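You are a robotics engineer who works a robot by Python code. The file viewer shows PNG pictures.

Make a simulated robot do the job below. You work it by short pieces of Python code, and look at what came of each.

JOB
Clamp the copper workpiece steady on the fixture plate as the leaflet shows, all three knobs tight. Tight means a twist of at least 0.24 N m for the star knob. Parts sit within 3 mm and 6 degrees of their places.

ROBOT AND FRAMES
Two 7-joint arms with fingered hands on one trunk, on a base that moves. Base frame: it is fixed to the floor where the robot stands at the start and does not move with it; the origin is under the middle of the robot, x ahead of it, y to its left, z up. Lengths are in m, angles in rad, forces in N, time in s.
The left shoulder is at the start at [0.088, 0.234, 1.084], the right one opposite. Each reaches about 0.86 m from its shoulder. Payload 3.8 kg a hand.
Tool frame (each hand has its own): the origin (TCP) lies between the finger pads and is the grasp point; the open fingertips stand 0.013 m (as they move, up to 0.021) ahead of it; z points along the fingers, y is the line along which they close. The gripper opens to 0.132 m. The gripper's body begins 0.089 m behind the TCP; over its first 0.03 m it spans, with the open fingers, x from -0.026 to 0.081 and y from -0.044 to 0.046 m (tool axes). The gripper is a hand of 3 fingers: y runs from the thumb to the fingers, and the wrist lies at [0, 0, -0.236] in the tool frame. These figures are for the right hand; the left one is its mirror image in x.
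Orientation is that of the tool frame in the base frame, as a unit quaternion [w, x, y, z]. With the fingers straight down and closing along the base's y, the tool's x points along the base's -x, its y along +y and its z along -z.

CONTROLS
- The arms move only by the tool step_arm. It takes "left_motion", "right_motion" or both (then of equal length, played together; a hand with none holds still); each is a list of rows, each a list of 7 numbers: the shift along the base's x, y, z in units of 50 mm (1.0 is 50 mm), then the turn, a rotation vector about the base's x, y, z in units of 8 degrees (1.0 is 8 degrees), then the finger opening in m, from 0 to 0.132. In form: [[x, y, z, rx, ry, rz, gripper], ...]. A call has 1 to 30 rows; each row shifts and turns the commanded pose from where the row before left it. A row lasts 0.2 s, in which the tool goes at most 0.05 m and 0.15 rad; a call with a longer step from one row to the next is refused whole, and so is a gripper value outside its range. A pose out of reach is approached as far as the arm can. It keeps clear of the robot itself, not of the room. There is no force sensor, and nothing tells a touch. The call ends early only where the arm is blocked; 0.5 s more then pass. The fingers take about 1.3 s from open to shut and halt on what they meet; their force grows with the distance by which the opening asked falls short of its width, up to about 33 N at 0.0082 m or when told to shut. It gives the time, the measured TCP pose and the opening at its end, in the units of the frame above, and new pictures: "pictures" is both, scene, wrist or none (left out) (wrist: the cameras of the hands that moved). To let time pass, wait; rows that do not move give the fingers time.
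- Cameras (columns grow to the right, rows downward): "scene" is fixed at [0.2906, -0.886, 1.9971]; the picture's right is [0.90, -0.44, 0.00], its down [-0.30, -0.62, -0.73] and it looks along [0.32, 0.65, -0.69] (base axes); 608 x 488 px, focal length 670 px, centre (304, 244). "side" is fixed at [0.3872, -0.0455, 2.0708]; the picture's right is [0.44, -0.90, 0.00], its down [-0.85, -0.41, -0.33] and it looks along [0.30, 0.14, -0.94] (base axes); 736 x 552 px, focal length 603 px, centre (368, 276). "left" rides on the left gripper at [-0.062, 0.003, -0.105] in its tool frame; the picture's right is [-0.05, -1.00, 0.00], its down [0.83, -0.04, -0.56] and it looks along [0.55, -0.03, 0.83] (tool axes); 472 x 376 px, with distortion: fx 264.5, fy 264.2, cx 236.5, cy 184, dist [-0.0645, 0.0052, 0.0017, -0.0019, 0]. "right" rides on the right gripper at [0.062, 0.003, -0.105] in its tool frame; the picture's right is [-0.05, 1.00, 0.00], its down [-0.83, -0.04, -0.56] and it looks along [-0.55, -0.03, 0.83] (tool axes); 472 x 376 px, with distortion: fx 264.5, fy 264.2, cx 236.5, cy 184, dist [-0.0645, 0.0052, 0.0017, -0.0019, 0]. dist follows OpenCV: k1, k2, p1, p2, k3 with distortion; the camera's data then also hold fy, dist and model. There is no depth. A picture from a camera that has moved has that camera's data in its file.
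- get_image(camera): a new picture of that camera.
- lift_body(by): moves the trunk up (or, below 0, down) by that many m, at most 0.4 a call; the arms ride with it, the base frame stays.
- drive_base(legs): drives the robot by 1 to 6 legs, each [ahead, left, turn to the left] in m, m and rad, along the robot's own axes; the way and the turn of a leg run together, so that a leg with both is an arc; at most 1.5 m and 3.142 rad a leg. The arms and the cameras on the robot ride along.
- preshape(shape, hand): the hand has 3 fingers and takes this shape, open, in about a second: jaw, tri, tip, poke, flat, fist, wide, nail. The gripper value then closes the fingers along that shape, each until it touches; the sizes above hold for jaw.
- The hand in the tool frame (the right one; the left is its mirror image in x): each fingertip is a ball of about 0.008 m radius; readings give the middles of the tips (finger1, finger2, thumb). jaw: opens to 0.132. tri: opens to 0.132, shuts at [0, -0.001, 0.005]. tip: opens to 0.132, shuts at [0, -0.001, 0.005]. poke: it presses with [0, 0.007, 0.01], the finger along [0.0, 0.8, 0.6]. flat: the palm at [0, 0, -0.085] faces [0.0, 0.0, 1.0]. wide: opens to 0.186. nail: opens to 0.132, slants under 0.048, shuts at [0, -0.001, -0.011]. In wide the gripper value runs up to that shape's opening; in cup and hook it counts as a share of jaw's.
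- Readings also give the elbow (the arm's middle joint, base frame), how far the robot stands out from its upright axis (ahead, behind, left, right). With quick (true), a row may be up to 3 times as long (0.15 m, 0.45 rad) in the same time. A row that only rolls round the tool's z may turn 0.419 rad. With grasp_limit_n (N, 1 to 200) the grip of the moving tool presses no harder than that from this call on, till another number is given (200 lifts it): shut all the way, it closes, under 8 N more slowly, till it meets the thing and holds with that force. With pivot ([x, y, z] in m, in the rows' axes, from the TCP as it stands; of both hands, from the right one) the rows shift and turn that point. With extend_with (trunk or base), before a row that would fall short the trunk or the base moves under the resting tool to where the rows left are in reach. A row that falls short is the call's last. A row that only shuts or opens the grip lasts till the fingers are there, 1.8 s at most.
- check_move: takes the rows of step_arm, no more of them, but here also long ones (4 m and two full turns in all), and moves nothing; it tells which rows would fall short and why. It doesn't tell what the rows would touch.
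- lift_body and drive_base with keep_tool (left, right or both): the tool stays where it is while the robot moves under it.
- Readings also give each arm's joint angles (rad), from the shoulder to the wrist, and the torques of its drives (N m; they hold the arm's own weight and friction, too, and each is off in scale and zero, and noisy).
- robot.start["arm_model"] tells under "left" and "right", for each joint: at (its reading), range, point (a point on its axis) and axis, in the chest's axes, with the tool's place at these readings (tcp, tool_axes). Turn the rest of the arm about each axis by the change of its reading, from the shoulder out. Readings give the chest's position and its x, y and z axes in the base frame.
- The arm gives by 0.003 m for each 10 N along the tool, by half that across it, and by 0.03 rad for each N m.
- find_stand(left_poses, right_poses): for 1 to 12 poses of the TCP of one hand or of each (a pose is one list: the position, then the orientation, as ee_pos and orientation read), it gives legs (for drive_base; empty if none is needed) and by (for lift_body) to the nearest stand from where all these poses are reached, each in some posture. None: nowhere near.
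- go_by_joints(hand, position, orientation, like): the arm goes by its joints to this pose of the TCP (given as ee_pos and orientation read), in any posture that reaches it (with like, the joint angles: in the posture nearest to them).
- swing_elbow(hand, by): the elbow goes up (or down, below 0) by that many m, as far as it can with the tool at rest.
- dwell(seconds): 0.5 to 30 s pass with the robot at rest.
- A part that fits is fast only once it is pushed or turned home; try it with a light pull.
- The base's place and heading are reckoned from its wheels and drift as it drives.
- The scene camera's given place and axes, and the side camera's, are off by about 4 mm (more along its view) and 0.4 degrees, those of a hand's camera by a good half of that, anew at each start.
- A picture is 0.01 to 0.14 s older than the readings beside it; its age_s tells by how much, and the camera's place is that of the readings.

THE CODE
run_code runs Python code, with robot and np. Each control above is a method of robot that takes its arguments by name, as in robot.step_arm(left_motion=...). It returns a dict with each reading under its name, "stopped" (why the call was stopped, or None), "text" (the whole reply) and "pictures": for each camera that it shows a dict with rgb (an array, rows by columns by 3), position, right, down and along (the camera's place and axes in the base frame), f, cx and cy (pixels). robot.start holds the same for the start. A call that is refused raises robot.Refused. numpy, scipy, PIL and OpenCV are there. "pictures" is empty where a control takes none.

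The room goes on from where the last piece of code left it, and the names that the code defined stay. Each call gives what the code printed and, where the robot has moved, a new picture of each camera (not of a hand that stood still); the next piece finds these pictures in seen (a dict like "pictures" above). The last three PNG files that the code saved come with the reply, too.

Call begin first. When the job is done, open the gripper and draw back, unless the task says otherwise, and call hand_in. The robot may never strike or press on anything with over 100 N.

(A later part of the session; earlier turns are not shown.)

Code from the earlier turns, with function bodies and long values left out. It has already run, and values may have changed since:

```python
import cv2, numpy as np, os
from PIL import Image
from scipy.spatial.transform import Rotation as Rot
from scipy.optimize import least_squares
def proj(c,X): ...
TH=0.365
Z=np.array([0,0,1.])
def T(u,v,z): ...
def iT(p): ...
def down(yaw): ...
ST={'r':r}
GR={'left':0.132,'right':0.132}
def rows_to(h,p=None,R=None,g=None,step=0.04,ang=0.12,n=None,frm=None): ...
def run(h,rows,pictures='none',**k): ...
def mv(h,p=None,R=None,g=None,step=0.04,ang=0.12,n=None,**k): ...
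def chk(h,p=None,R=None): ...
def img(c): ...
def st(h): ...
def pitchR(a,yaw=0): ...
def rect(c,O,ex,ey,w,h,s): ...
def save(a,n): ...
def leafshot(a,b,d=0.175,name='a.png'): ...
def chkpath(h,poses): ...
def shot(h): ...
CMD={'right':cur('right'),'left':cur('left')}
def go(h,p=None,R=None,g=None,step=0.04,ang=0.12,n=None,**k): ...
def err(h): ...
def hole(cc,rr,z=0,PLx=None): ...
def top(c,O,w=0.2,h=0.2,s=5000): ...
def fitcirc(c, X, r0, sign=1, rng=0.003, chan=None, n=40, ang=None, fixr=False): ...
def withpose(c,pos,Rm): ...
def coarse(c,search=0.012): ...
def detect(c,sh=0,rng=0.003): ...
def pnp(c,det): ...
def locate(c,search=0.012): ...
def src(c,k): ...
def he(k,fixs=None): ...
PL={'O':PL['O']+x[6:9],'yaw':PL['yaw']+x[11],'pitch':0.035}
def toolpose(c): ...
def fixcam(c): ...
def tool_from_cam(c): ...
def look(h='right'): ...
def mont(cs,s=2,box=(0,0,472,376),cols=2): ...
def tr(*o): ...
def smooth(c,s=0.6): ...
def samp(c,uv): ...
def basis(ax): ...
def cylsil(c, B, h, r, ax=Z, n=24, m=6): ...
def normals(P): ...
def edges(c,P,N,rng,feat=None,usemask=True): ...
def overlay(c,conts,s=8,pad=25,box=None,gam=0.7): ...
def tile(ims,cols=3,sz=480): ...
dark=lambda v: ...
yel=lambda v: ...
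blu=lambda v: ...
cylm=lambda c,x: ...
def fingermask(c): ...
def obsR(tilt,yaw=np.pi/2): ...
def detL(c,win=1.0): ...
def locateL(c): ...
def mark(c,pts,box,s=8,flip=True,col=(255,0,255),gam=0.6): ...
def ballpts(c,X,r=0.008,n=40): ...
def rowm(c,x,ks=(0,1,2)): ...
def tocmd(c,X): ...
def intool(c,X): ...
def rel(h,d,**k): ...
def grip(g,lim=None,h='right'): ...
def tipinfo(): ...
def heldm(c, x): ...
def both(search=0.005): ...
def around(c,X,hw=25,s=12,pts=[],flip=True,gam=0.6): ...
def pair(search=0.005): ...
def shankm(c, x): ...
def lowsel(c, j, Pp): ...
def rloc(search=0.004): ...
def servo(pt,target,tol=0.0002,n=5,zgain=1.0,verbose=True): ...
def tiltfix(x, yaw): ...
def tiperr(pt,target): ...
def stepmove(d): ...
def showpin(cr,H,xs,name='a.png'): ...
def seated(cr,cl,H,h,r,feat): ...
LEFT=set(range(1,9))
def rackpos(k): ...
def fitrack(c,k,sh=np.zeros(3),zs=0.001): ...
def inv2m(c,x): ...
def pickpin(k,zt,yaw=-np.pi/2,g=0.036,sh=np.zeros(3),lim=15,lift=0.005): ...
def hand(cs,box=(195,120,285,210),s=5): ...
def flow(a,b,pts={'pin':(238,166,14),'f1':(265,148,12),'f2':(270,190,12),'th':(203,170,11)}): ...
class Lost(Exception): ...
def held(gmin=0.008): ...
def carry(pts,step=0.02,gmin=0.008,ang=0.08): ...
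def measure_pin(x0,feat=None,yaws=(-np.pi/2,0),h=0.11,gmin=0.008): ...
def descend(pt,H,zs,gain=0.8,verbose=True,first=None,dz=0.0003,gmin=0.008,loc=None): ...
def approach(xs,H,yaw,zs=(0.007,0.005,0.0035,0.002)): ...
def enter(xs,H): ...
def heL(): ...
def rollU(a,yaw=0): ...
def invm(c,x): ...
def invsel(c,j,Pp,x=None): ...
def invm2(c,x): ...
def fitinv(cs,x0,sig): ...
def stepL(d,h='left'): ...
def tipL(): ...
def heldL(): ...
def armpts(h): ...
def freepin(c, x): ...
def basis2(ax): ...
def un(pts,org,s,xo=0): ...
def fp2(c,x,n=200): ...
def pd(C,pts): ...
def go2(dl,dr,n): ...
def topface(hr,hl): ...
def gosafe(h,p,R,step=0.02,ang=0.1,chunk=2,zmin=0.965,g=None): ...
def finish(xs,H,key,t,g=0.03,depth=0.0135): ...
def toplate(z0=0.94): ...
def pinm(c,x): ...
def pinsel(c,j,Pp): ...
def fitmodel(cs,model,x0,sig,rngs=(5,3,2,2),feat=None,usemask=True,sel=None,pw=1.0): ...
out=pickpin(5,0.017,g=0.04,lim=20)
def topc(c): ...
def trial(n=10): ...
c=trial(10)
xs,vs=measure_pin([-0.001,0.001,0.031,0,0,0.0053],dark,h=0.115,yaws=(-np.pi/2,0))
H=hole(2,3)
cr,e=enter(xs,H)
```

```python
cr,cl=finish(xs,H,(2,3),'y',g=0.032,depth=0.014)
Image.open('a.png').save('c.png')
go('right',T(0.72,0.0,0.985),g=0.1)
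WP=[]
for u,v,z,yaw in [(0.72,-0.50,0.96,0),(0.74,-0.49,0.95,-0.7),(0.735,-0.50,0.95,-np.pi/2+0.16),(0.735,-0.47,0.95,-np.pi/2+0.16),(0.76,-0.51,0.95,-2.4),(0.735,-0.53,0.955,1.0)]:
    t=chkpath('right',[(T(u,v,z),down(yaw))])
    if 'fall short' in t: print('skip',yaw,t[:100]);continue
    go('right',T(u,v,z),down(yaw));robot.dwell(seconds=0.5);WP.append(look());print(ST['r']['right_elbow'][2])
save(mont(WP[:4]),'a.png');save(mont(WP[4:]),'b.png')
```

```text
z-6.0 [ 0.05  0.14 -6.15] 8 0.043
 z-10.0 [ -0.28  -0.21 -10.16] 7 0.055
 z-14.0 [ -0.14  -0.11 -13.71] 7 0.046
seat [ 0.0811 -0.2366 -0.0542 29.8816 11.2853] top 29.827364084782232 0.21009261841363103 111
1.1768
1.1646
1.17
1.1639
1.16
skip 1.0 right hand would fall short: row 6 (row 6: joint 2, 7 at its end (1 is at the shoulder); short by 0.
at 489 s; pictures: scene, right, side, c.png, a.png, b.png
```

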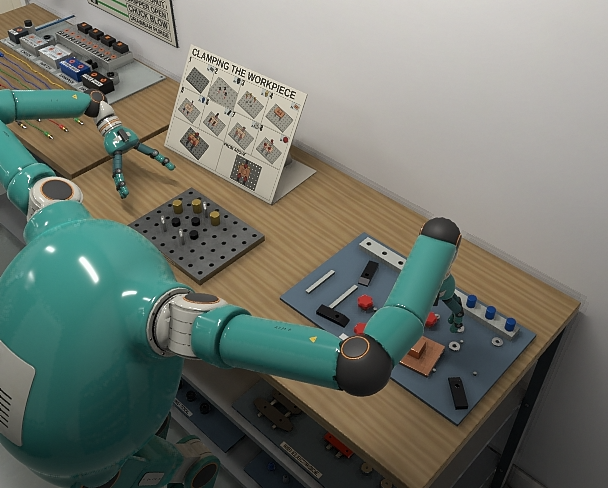

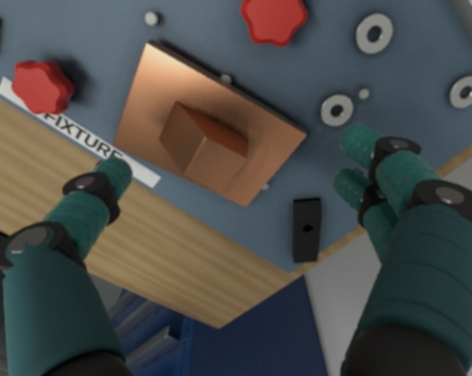

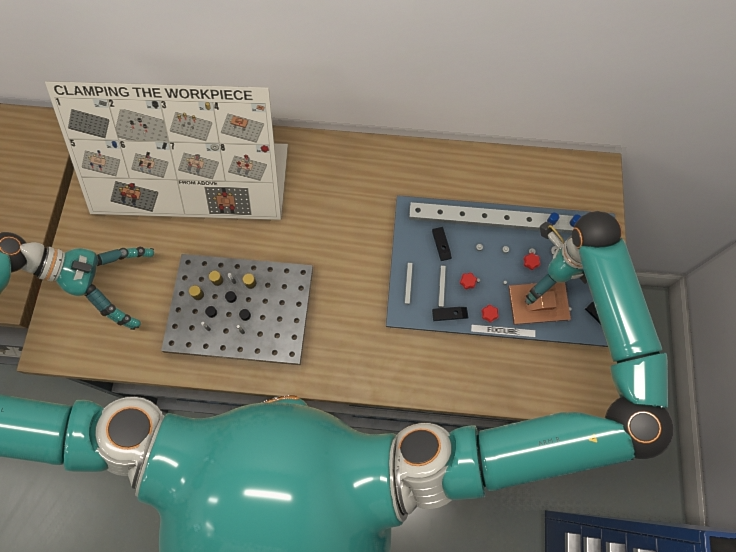

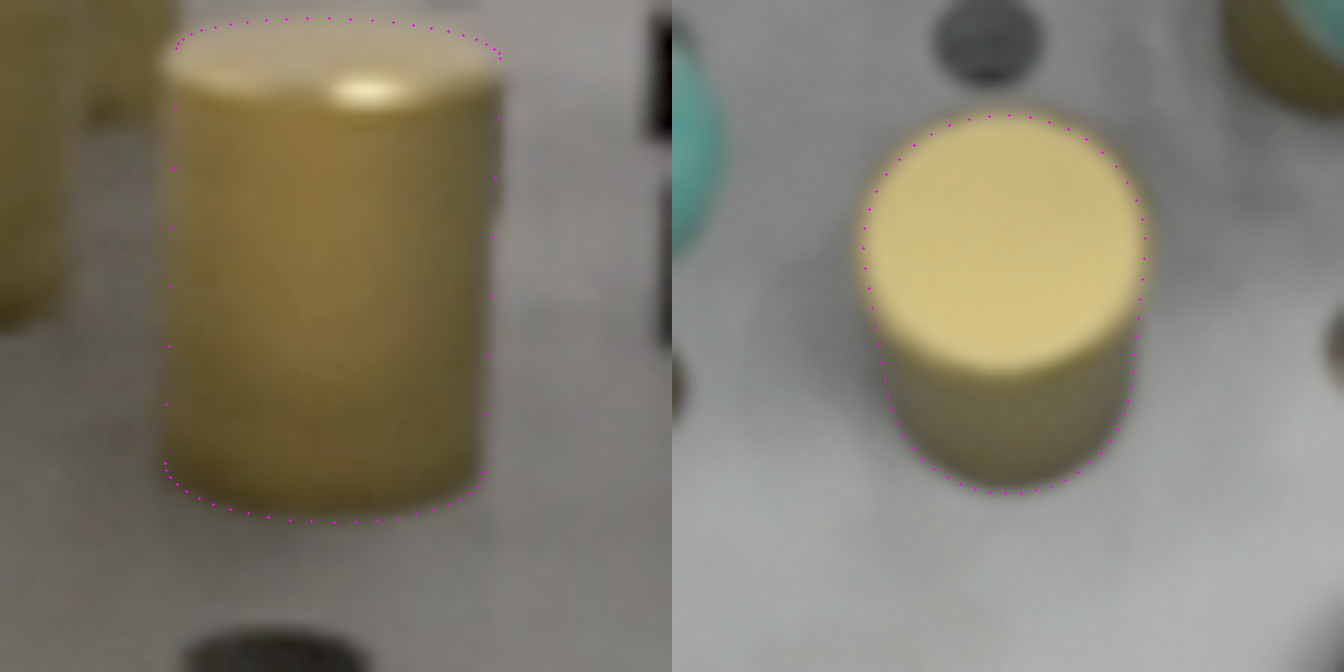

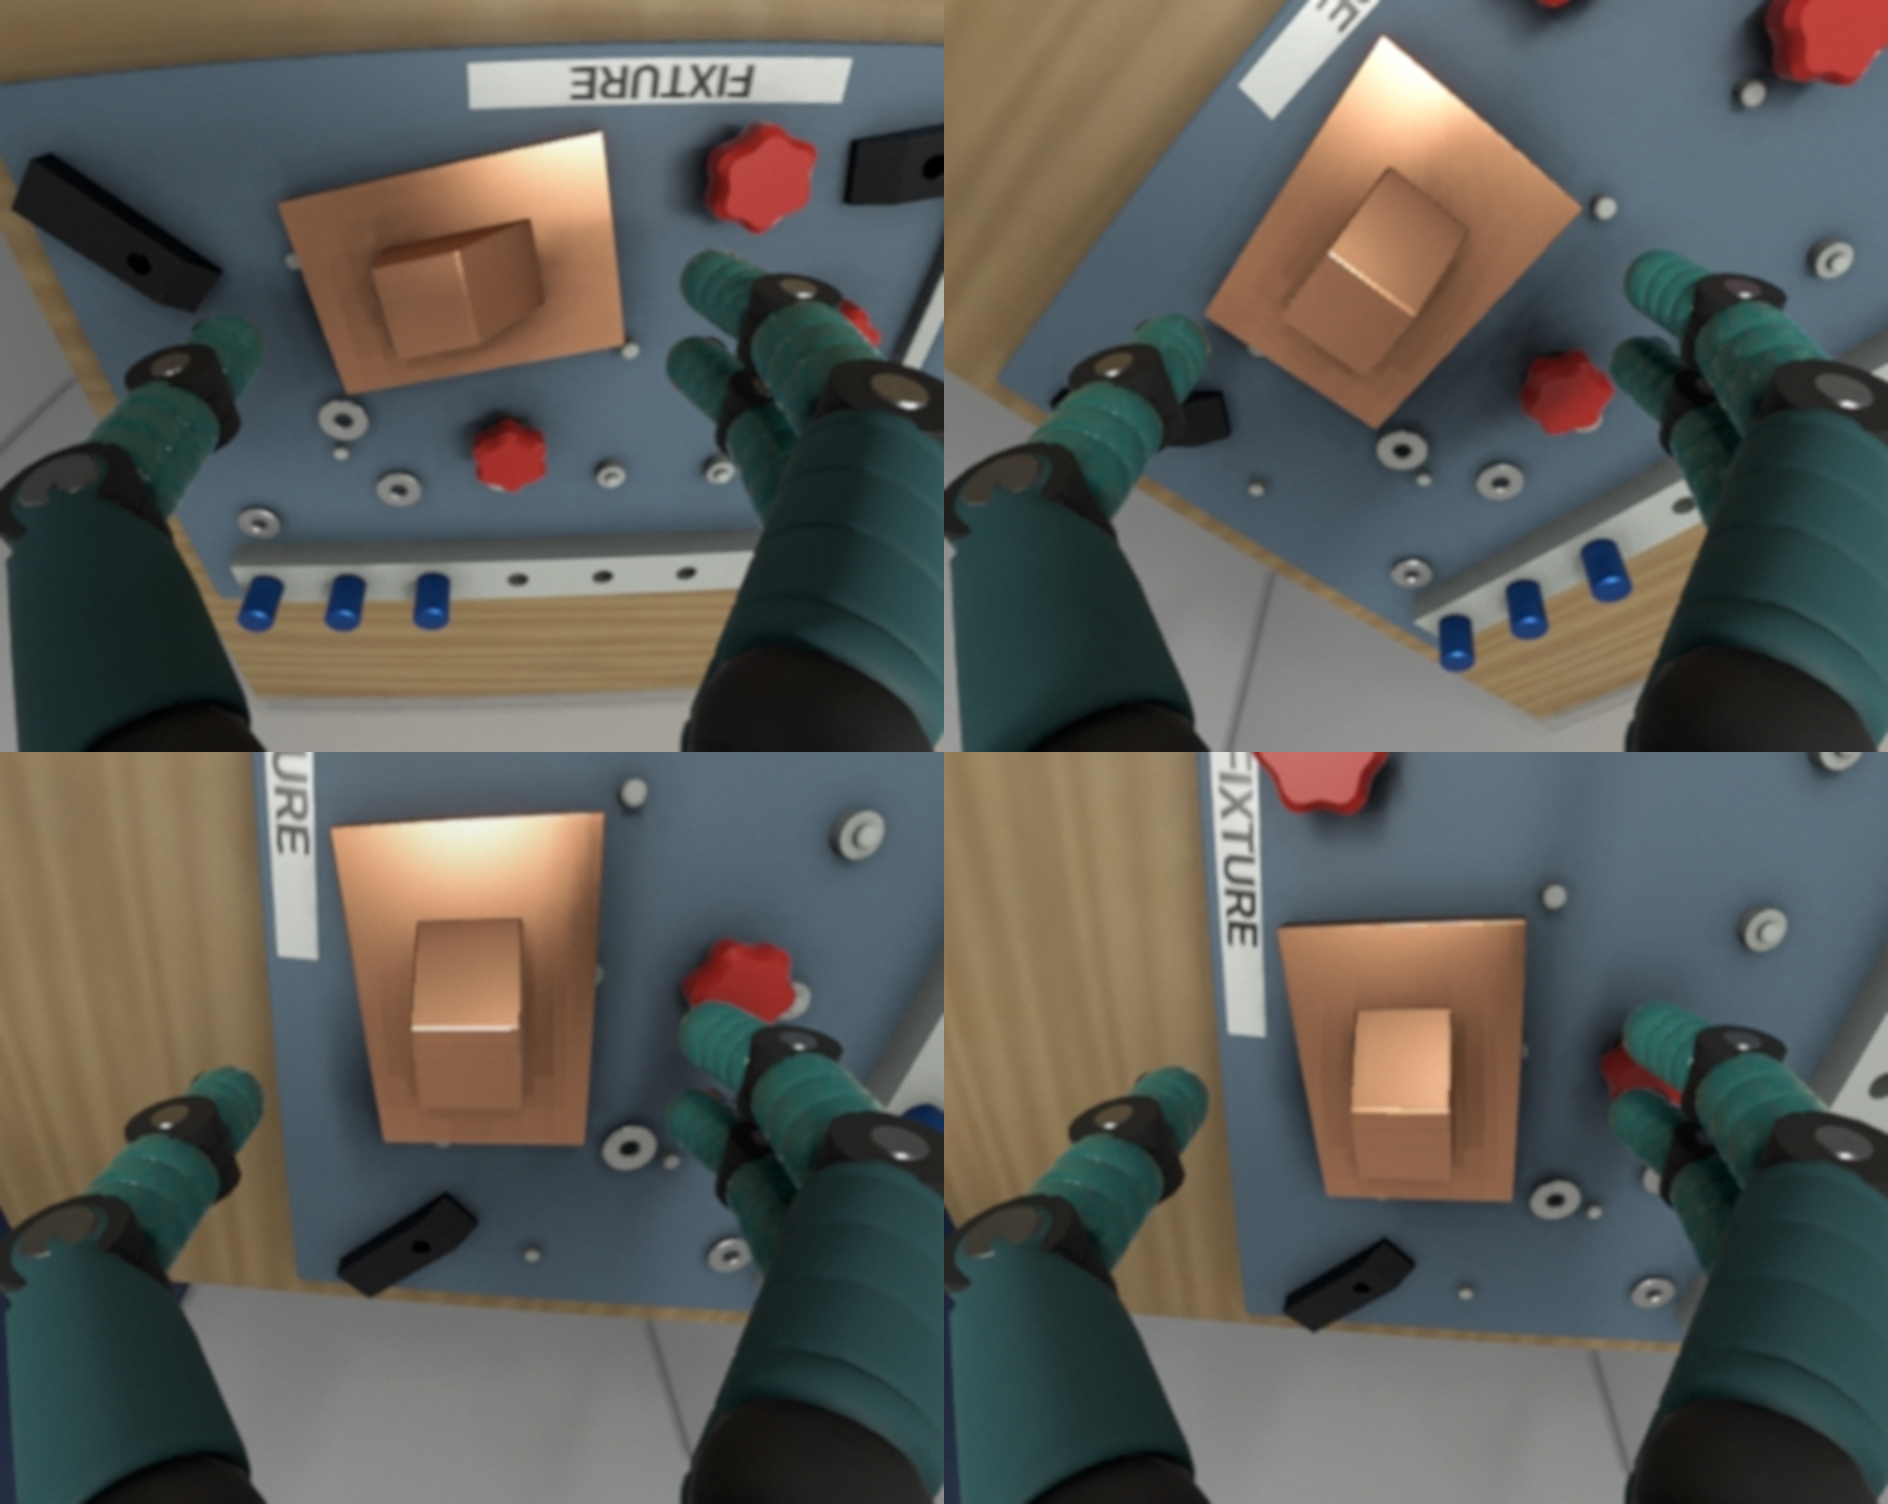

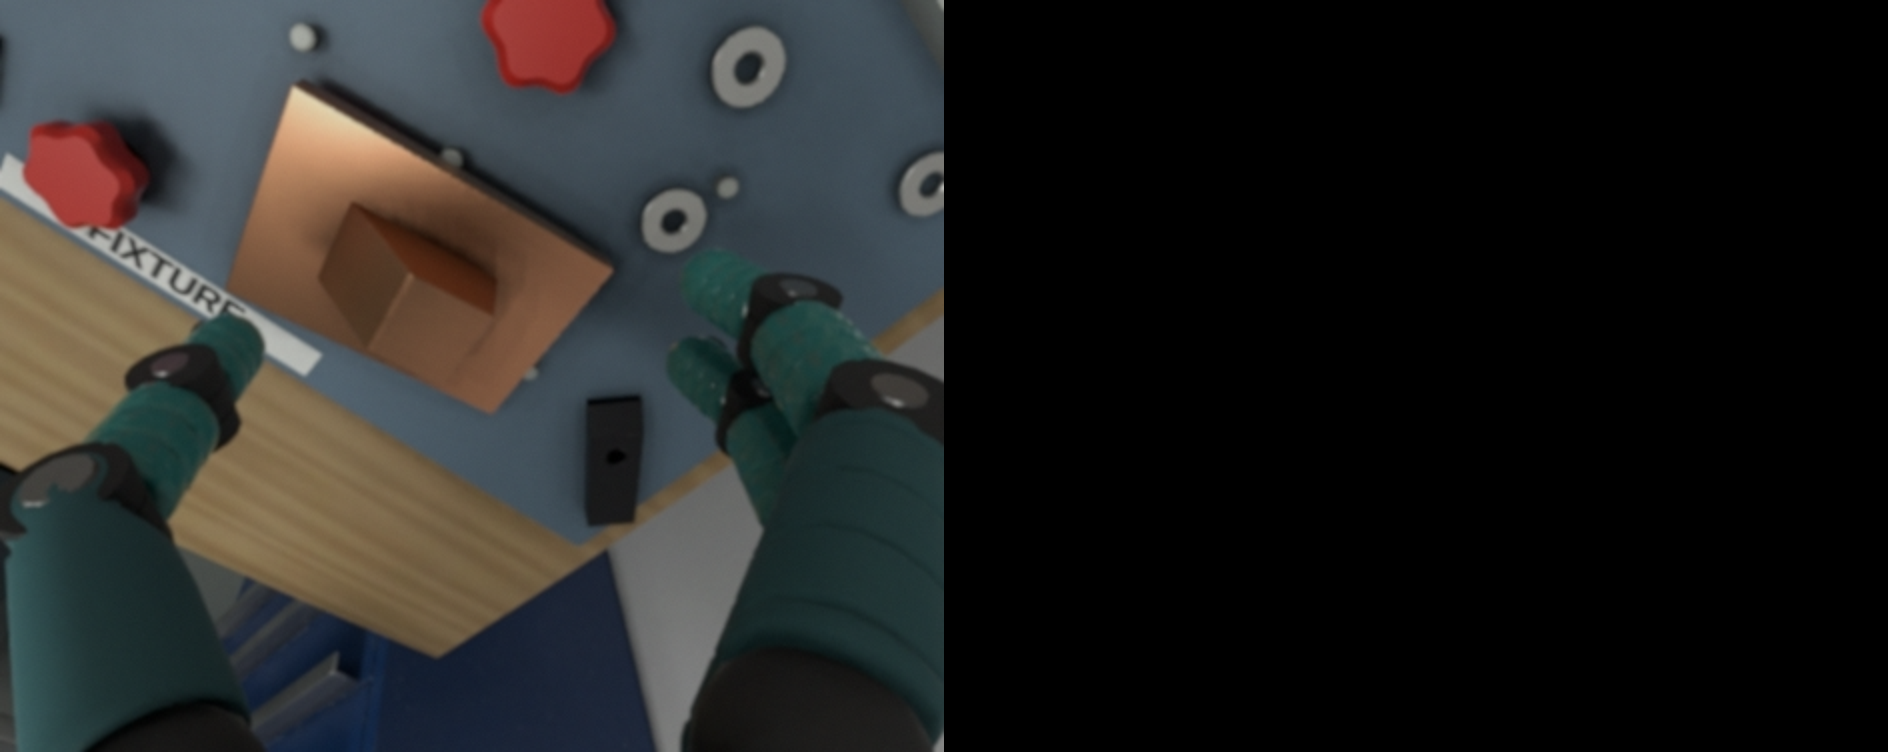

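```python
WO={0:dict(NR=(279,203),NL=(602,131),FL=(624,344),FR=(348,394),fNL=(530,220),fFL=(545,300),rN=(458,252),rF=(478,343),tN=(373,266),tF=(399,361),fNR=(378,245)),
1:dict(NL=(1383,36),FL=(1583,208),FR=(1378,429),NR=(1205,315),fNL=(1391,167),fFL=(1468,231),rN=(1330,253),rF=(1416,315),tN=(1284,312),tF=(1360,375)),
2:dict(NL=(331,828),FL=(604,812),FR=(584,1146),NR=(384,1141),fNL=(418,921),fFL=(522,918),rN=(412,1028),rF=(521,1028),tN=(423,1107),tF=(521,1108)),
3:dict(NL=(1278,928),FL=(1526,920),FR=(1512,1202),NR=(1327,1195),fNL=(1358,1011),fFL=(1450,1009),rN=(1352,1110),rF=(1451,1111),tN=(1359,1178),tF=(1450,1180)),
4:dict(FL=(293,86),FR=(613,270),NR=(493,413),fFL=(354,204),fNL=(318,274),rF=(412,274),rN=(367,346),tF=(495,316),fFR=(496,281))}
def wpts(d):
    L,W,bl,br,bw,ra,bh=d   # local (b,a,n) ~ (u,v,z)
    return dict(NL=(-W/2,L/2,0),FL=(W/2,L/2,0),FR=(W/2,-L/2,0),NR=(-W/2,-L/2,0),fNL=(-bw/2,bl,0),fFL=(bw/2,bl,0),fNR=(-bw/2,-br,0),fFR=(bw/2,-br,0),rN=(-bw/2,ra,bh),rF=(bw/2,ra,bh),tN=(-bw/2,-br,bh),tF=(bw/2,-br,bh))
RT=Rot.from_euler('z',TH)
def wres(x):
    Rw=RT*Rot.from_rotvec(x[3:6]);C=T(*x[:3]);pts=wpts(x[6:13]);o=[]
    for i,ob in WO.items():
        sh=x[13+3*i:16+3*i]
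        for k,(a,b) in ob.items():
            a-=944*(i in(1,3));b-=752*(i in(2,3))
            o.append(proj(WP[i],C+Rw.apply(pts[k])+sh)[0]-[a/2-.5,b/2-.5])
    return np.r_[np.ravel(o),x[13:]/0.0006*0.5]
f=least_squares(wres,np.r_[0.735,-0.502,0.884,0,-0.1,0.16,0.116,0.08,0.027,0.027,0.032,0,0.024,np.zeros(15)],x_scale=1e-3,loss='soft_l1',f_scale=0.5)
xw=f.x;print(xw[:3],np.degrees(xw[3:6]),xw[6:13]*1e3,np.std(f.fun[:-15]),xw[13:]*1e3)
WD=xw[6:13];WC=T(*xw[:3]);WR=RT*Rot.from_rotvec(xw[3:6])
for k,v in wpts(WD).items(): print(k,iT(WC+WR.apply(v)))
```

```text
[ 0.7363 -0.5028  0.8812] [ 0.0367 -6.0859  9.0845] [116.4671  81.1147  29.1903  25.5851  32.8899   3.2431  25.5223] 0.8062118709426898 [-0.4244  1.0829 -0.1968  0.1759 -0.167  -0.5137 -0.4085 -0.3126  1.2527  0.0552 -0.3571  0.6334  0.7181  0.2366 -0.5355]
NL [ 0.6873 -0.4516  0.8765]
FL [ 0.7669 -0.4389  0.885 ]
FR [ 0.7853 -0.5539  0.8859]
NR [ 0.7057 -0.5667  0.8774]
fNL [ 0.7156 -0.4765  0.8792]
fFL [ 0.7478 -0.4713  0.8827]
fNR [ 0.7242 -0.5306  0.8797]
fFR [ 0.7565 -0.5254  0.8831]
rN [ 0.7169 -0.5024  0.9048]
rF [ 0.7492 -0.4972  0.9083]
tN [ 0.7215 -0.5308  0.905 ]
tF [ 0.7538 -0.5257  0.9085]
at 489 s; pictures: none, as the robot has not moved
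```

```python
go('right',T(0.74,-0.45,0.97),down(0));st('right')
Rg=WR*RT.inv()*down(np.pi/2);Pg=WC+WR.apply([0,-0.003,0.0155])
print(chkpath('right',[(Pg+0.06*Z,Rg),(Pg,Rg)]))
go('right',T(0.72,-0.05,0.985),g=0.04)
go('right',hole(3,3.5,0.12),down(np.pi/2));ims=[]
for g in (0.032,0.040):
    go('right',g=g);robot.dwell(seconds=0.5);c=pair();tipinfo()
    pts=proj(c,[c['tp']+c['tR'].apply([0,y,z]) for y in np.arange(-0.07,0.0701,0.01) for z in np.arange(-0.04,0.0201,0.01)])
    ims.append(mark(c,pts,(150,185,320,275),9))
save(np.vstack(ims),'a.png');st('right')
```

```text
right uvz [ 0.7389 -0.451   0.9713] rot [-0.32  0.18 -0.29] g 0.0982 q [1.557, 1.829, -0.845, 1.869, 1.873, -1.705, -1.052]
every row is in reach
g 0.0323 tips [[11.6, 22.6, 5.1], [-12.2, 23.0, 4.5], [0.0, -25.9, 3.9]] err (array([-2.8, -0.8,  2.4]), array([-0.12, -0.22, -0.14]))
g 0.0405 tips [[11.5, 29.0, 5.2], [-12.2, 28.4, 4.5], [0.1, -28.5, 3.6]] err (array([-2.7, -0.9,  2.4]), array([-0.12, -0.22, -0.14]))
right uvz [0.6745 0.166  0.9999] rot [-0.27 -0.08 89.86] g 0.0405 q [2.335, 0.145, -1.119, 1.262, 1.752, -1.768, -1.482]
at 503 s; pictures: scene, right, side, a.png
```

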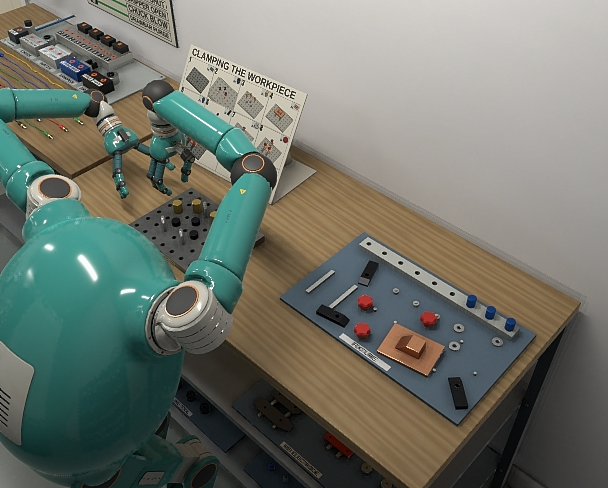

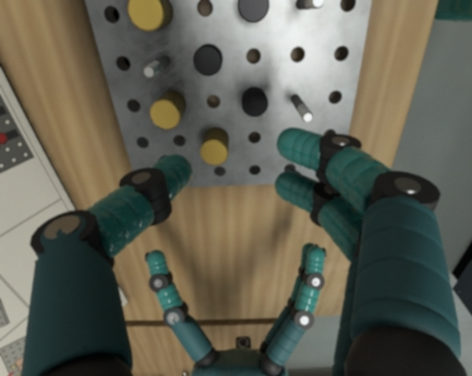

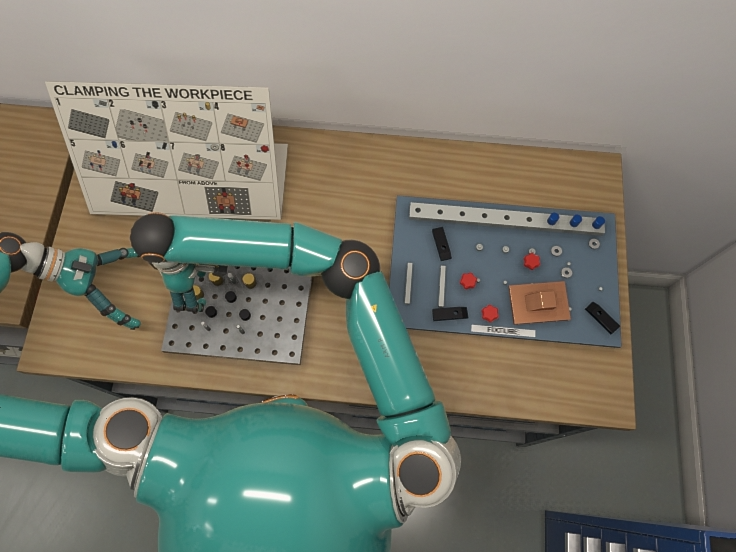

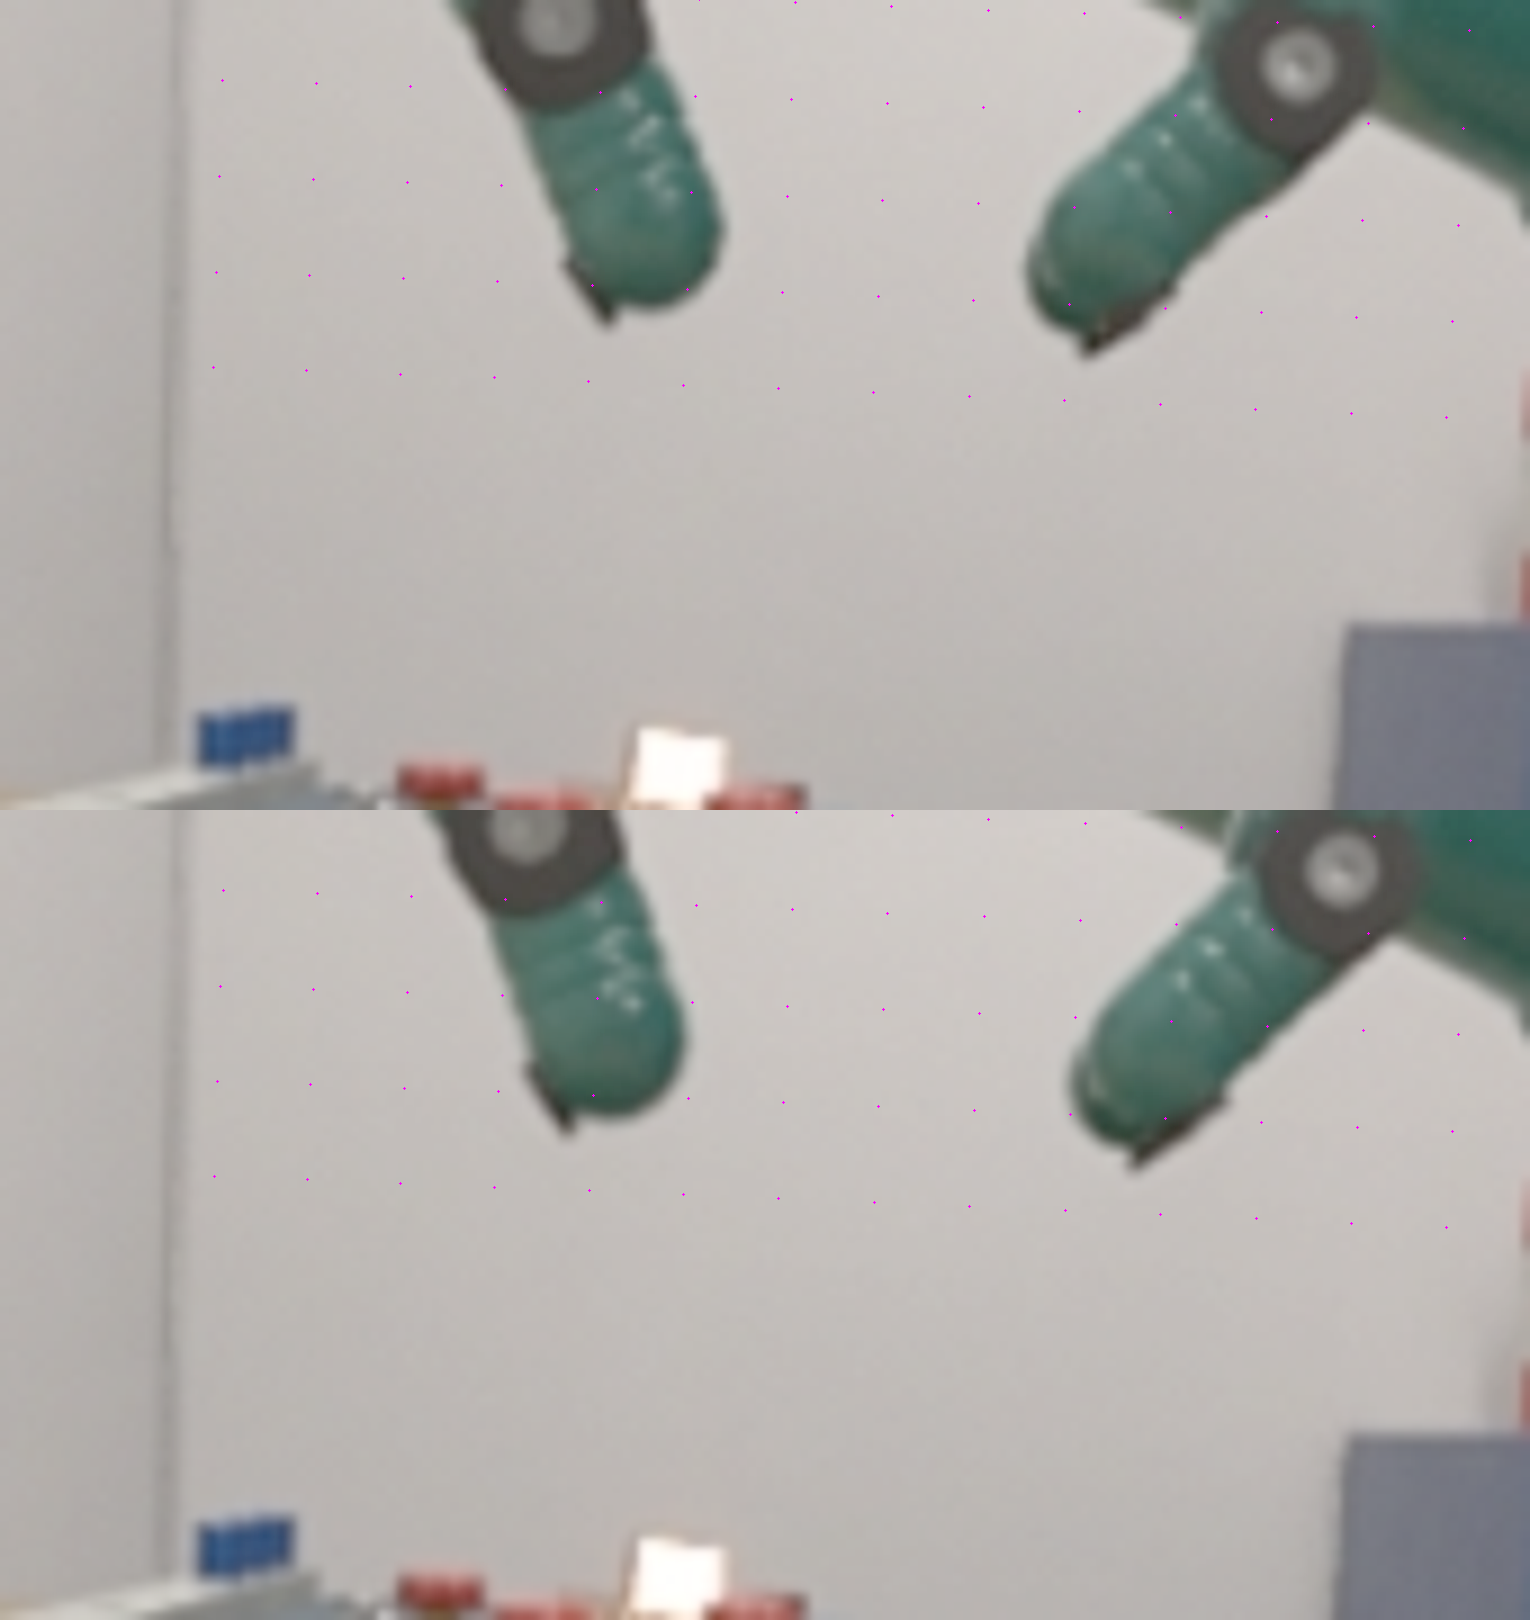

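```python
go('right',T(0.72,-0.05,0.99),g=0.05)
print(chkpath('right',[(Pg+0.07*Z,Rg),(Pg,Rg)]))
go('right',Pg+0.075*Z,Rg);st('right');robot.dwell(seconds=0.5)
cop=lambda v:v[...,0]-v[...,2]
def wpoutline(c,C,Rw,n=14):
    p=wpts(WD);cs=[np.array(p[k],float) for k in('NL','FL','FR','NR')];t=np.linspace(0.04,0.96,n)[:,None]
    X=np.vstack([cs[i]*(1-t)+cs[(i+1)%4]*t for i in range(4)]);return proj(c,C+Rw.apply(X))
def wpwire(c,C,Rw):
    p=wpts(WD);t=np.linspace(0,1,10)[:,None];E=[('fNL','fFL'),('fNL','rN'),('fFL','rF'),('rN','rF'),('rN','tN'),('rF','tF'),('tN','tF'),('tN','fNR'),('tF','fFR'),('fNR','fFR')]
    return np.vstack([wpoutline(c,C,Rw)]+[proj(c,C+Rw.apply(np.array(p[a])*(1-t)+np.array(p[b])*t)) for a,b in E])
def fitwp(cs,C,Rw,sig=(.003,.003,.0006,.005,.005,.02),rngs=(6,3,2,2),sel=None):
    m=lambda c,x:[wpoutline(c,C+T(*x[:3]),Rot.from_rotvec(T(*x[3:]))*Rw)]
    x,e,n=fitmodel(cs,m,np.zeros(6),sig,feat=cop,rngs=rngs,sel=sel);print(' wp shift',(x[:3]*1e3).round(2),np.degrees(x[3:]).round(2),round(e,2),n)
    return C+T(*x[:3]),Rot.from_rotvec(T(*x[3:]))*Rw
c=look();C1,R1=fitwp([c],WC,WR)
tg=tocmd(c,C1+R1.apply([0,-0.003,0.0155]))
go('right',tg+WR.apply([0,0,0.03]));go('right',tg+WR.apply([0,0,0.003]),step=0.008);robot.dwell(seconds=0.5)
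c2=look();C2,R2=fitwp([c2],C1,R1);print(intool(c2,C2)*1e3,np.degrees((c2['tR'].inv()*R2*RT.inv()*down(np.pi/2)).as_rotvec()));st('right')
save(np.hstack([mark(c,wpwire(c,C1,R1),(130,30,350,270),3),mark(c2,wpwire(c2,C2,R2),(130,0,350,240),3)]),'a.png')
```

```text
every row is in reach
right uvz [ 0.7329 -0.5054  0.972 ] rot [-4.65 -5.1  98.77] g 0.0501 q [1.672, 2.014, -1.07, 1.848, 1.902, -1.525, -2.991]
 wp shift [-1.08  0.26  0.74] [ 0.26  0.06 -0.  ] 0.12 49
 wp shift [ 0.32 -1.14  1.25] [-0.12  0.18 -0.01] 0.18 47
[-2.3987  0.1844 18.3939] [-0.1754 -0.1812 -0.2355]
right uvz [ 0.7339 -0.5067  0.9022] rot [-4.72 -4.82 98.67] g 0.0501 q [1.555, 2.009, -1.168, 1.92, 1.841, -1.304, -2.971]
at 510 s; pictures: scene, right, side, a.png
```

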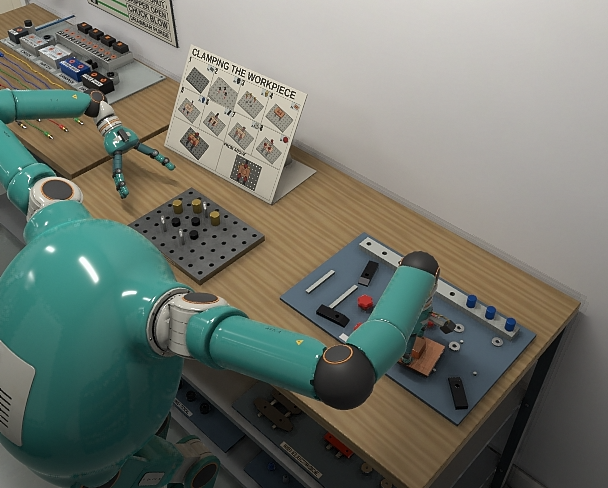

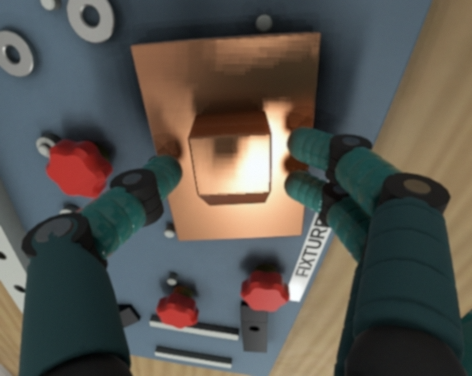

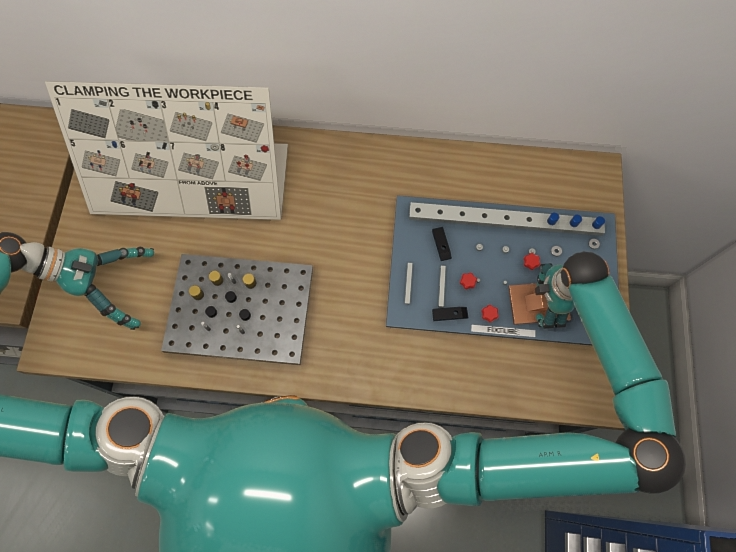

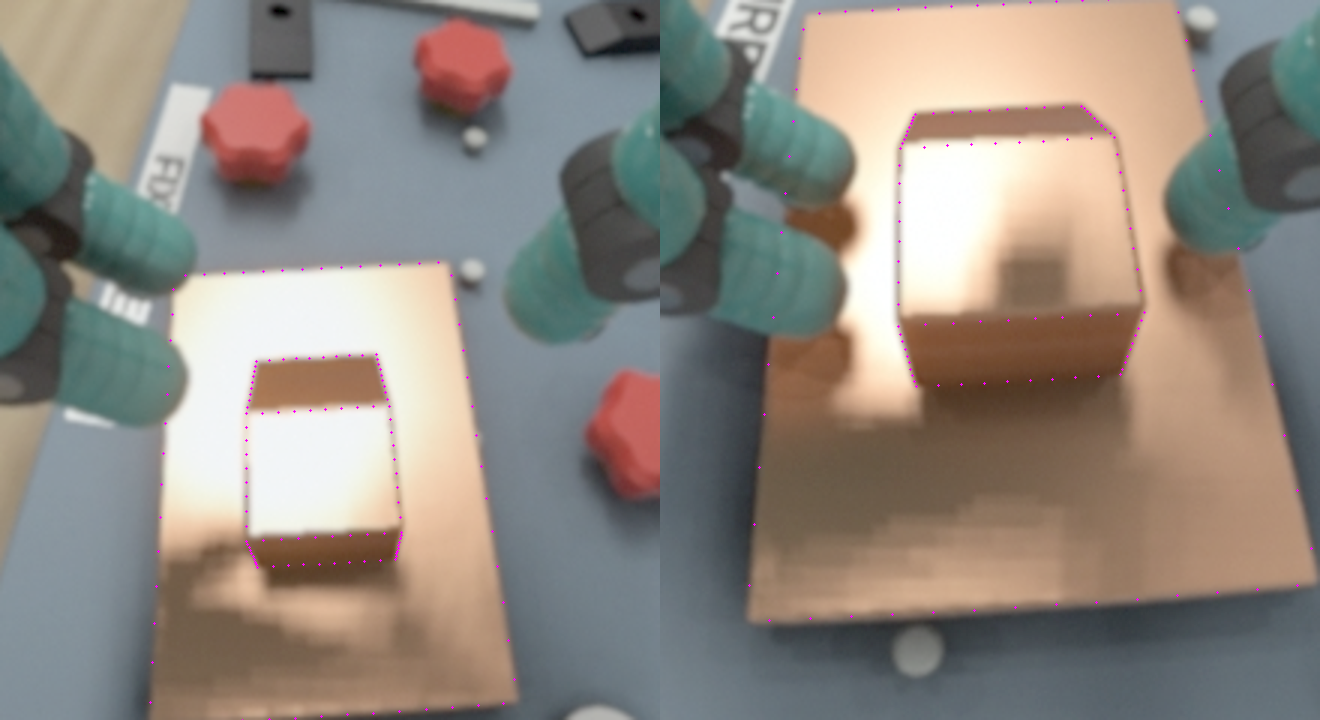

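```python
stepmove(c2['tR'].apply(intool(c2,C2)-[-0.0035,-0.0005,0.0152]))
q0=np.array(ST['r']['right_joint torques'])
grip(0,200);go('right',n=2);tipinfo()
def wpin(c,hp,hR,**k):
    C,Rw=fitwp([c],c['tp']+c['tR'].apply(hp),c['tR']*hR,sig=(.002,.002,.002,.03,.03,.02),**k)
    hp,hR=intool(c,C),c['tR'].inv()*Rw;print(' in hand',(hp*1e3).round(2),np.degrees((hR*RT.inv()*down(np.pi/2)).as_rotvec()).round(2));return hp,hR
c3=look();hp,hR=wpin(c3,np.array([-0.0035,-0.0005,0.0152]),down(np.pi/2).inv()*RT)
rel('right',0.015*Z,step=0.003);tipinfo();print(np.array(ST['r']['right_joint torques'])-q0)
c4=look();hp,hR=wpin(c4,hp,hR)
ST['r']=robot.dwell(seconds=3);c5=look();hp,hR=wpin(c5,hp,hR)
save(np.hstack([mark(c,wpwire(c,c['tp']+c['tR'].apply(hp),c['tR']*hR),(120,10,340,260),3) for c in(c3,c5)]),'a.png')
```

```text
g 0.0295 tips [[11.7, 21.4, 4.7], [-11.8, 22.3, 5.2], [-1.0, -22.7, 4.3]] err (array([-2.1, -1.8,  2.9]), array([ 0.03,  0.14, -0.32]))
 wp shift [-0.44  0.2   0.52] [0.09 0.22 0.3 ] 0.12 47
 in hand [-3.76 -0.15 14.64] [-0.2  -0.15 -0.29]
g 0.0289 tips [[11.5, 23.0, 5.9], [-11.8, 22.3, 5.2], [-1.0, -22.7, 4.3]] err (array([-1.4, -0.4,  0.5]), array([ 0.03,  0.14, -0.32]))
[ 6.28  3.03  3.83 -0.75 -0.01  0.27  0.04]
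 wp shift [-0.02 -0.14 -0.81] [-0.84 -0.65 -0.13] 0.17 46
 in hand [-3.63 -0.03 15.44] [ 0.3   0.78 -0.25]
 wp shift [ 0.05 -0.01  0.01] [-0.07  0.07 -0.07] 0.18 46
 in hand [-3.61 -0.08 15.43] [ 0.23  0.85 -0.19]
at 518 s; pictures: scene, right, side, a.png
```

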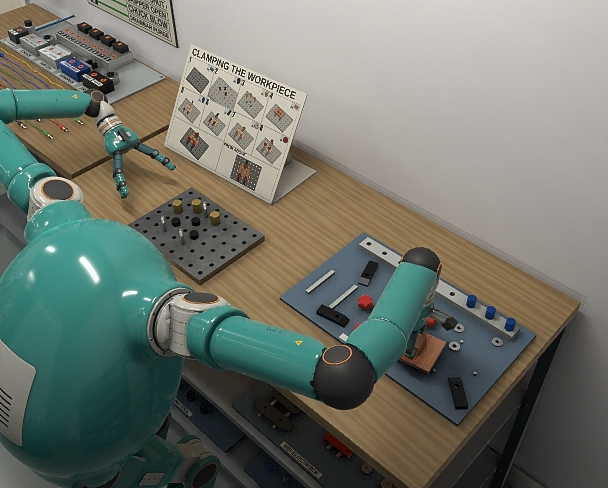

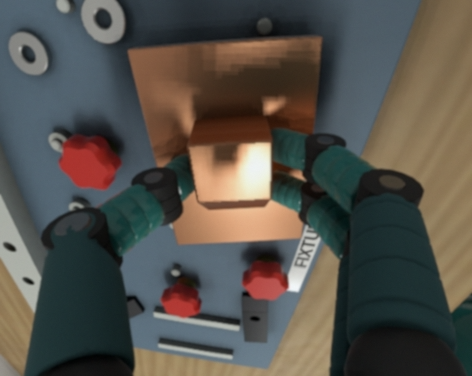

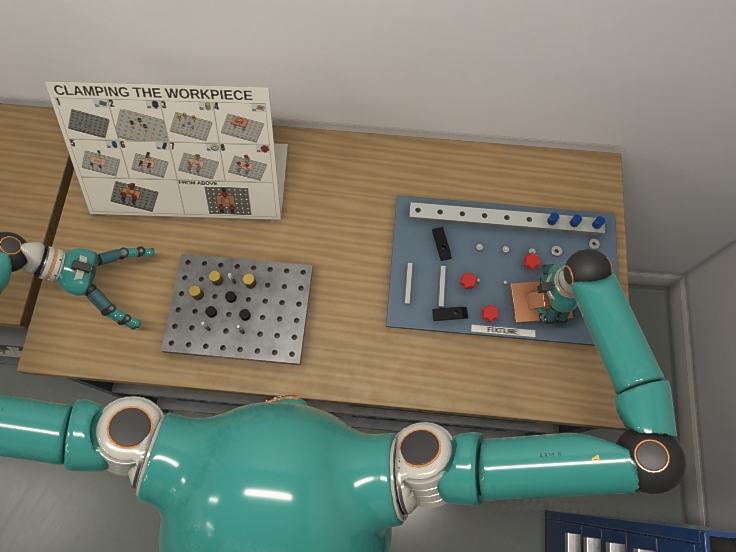

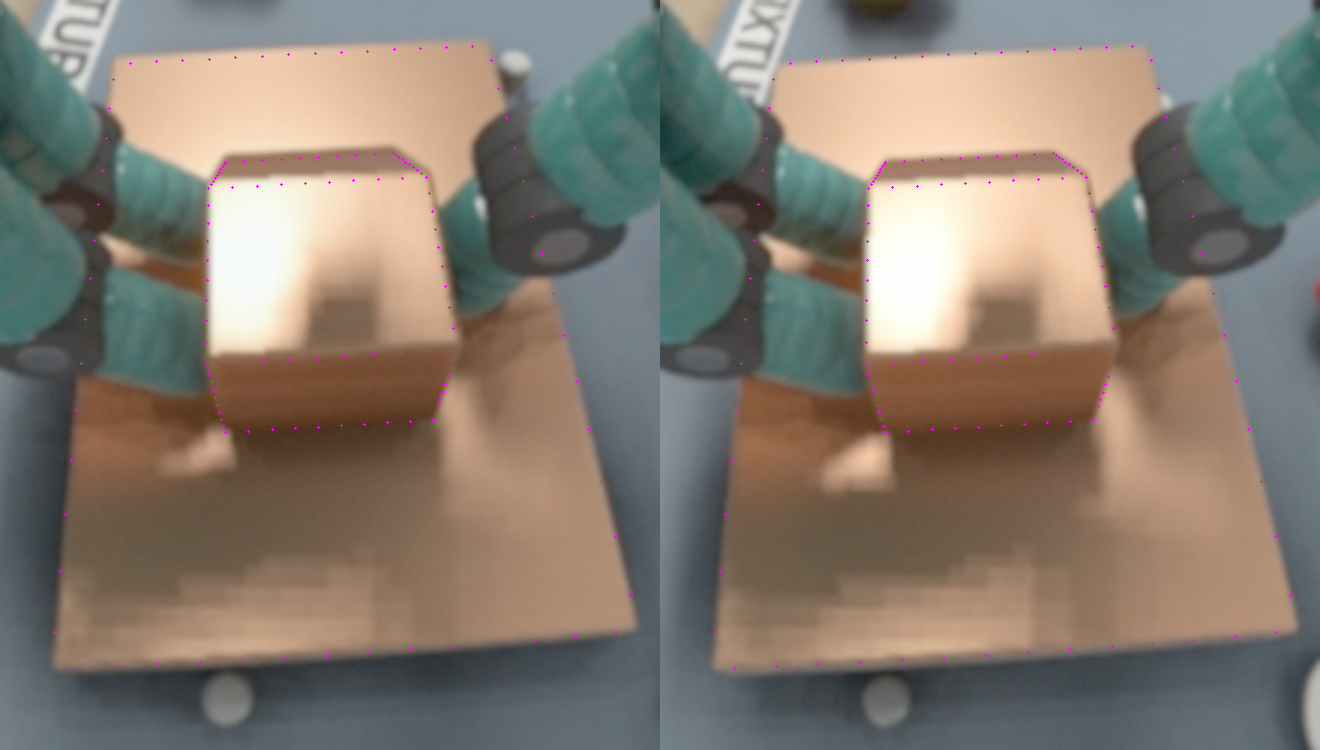

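```python
RP=Rot.from_euler('z',PL['yaw'])
Rw_t=RP*hR.inv()
p=iT(CMD['right'][0])
carry([(T(p[0],p[1]+0.005,0.945),Rw_t),(T(0.72,-0.3,0.945),None),(T(0.70,-0.12,0.945),None)],step=0.018,gmin=0.02)
c=look();hp,hR=wpin(c,hp,hR)
WT=hole(4,3.5,0.023)
Rw_t=RP*hR.inv()
carry([(T(0.69,-0.08,0.975),Rw_t),(WT+T(-0.003,-0.003,0.058)-Rw_t.apply(hp),None)],step=0.015,gmin=0.02)
robot.dwell(seconds=0.5)
cr=rloc(0.006);print(len(cr['det']),cr['e'],iT(cr['tp']-CMD['right'][0])*1e3)
hp,hR=wpin(cr,hp,hR);cl=locateL(look('left'));print(len(cl['det']),cl['e'])
C=cr['tp']+cr['tR'].apply(hp);Rw=cr['tR']*hR;print(iT(C-WT)*1e3,np.degrees(iT((Rw*RP.inv()).as_rotvec())))
save(mark(cr,np.vstack([wpwire(cr,C,Rw),[d[1] for d in cr['det']]]),(0,0,472,300),3),'a.png')
save(mark(cl,np.vstack([wpwire(cl,C,Rw),wpoutline(cl,C-0.009*Z,Rw)]),(150,100,320,230),8),'b.png')
```

```text
g 0.0289 g 0.0289 g 0.0289
 wp shift [ 0.4   0.13 -1.03] [-0.24  0.19  0.01] 0.12 32
 in hand [-3.74 -0.48 16.46] [ 0.04  1.09 -0.2 ]
 g 0.0289 g 0.0289
8 0.05836778123594456 [ 0.3734 -1.0083  3.2317]
 wp shift [ 0.17 -0.62  0.01] [0.23 0.87 0.3 ] 0.31 33
 in hand [-3.12 -0.66 16.44] [-0.83  0.87 -0.49]
20 0.07370252862048528
[-2.4993 -4.62   61.2413] [0.254  0.9738 0.5421]
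at 531 s; pictures: scene, right, side, a.png, b.png
```

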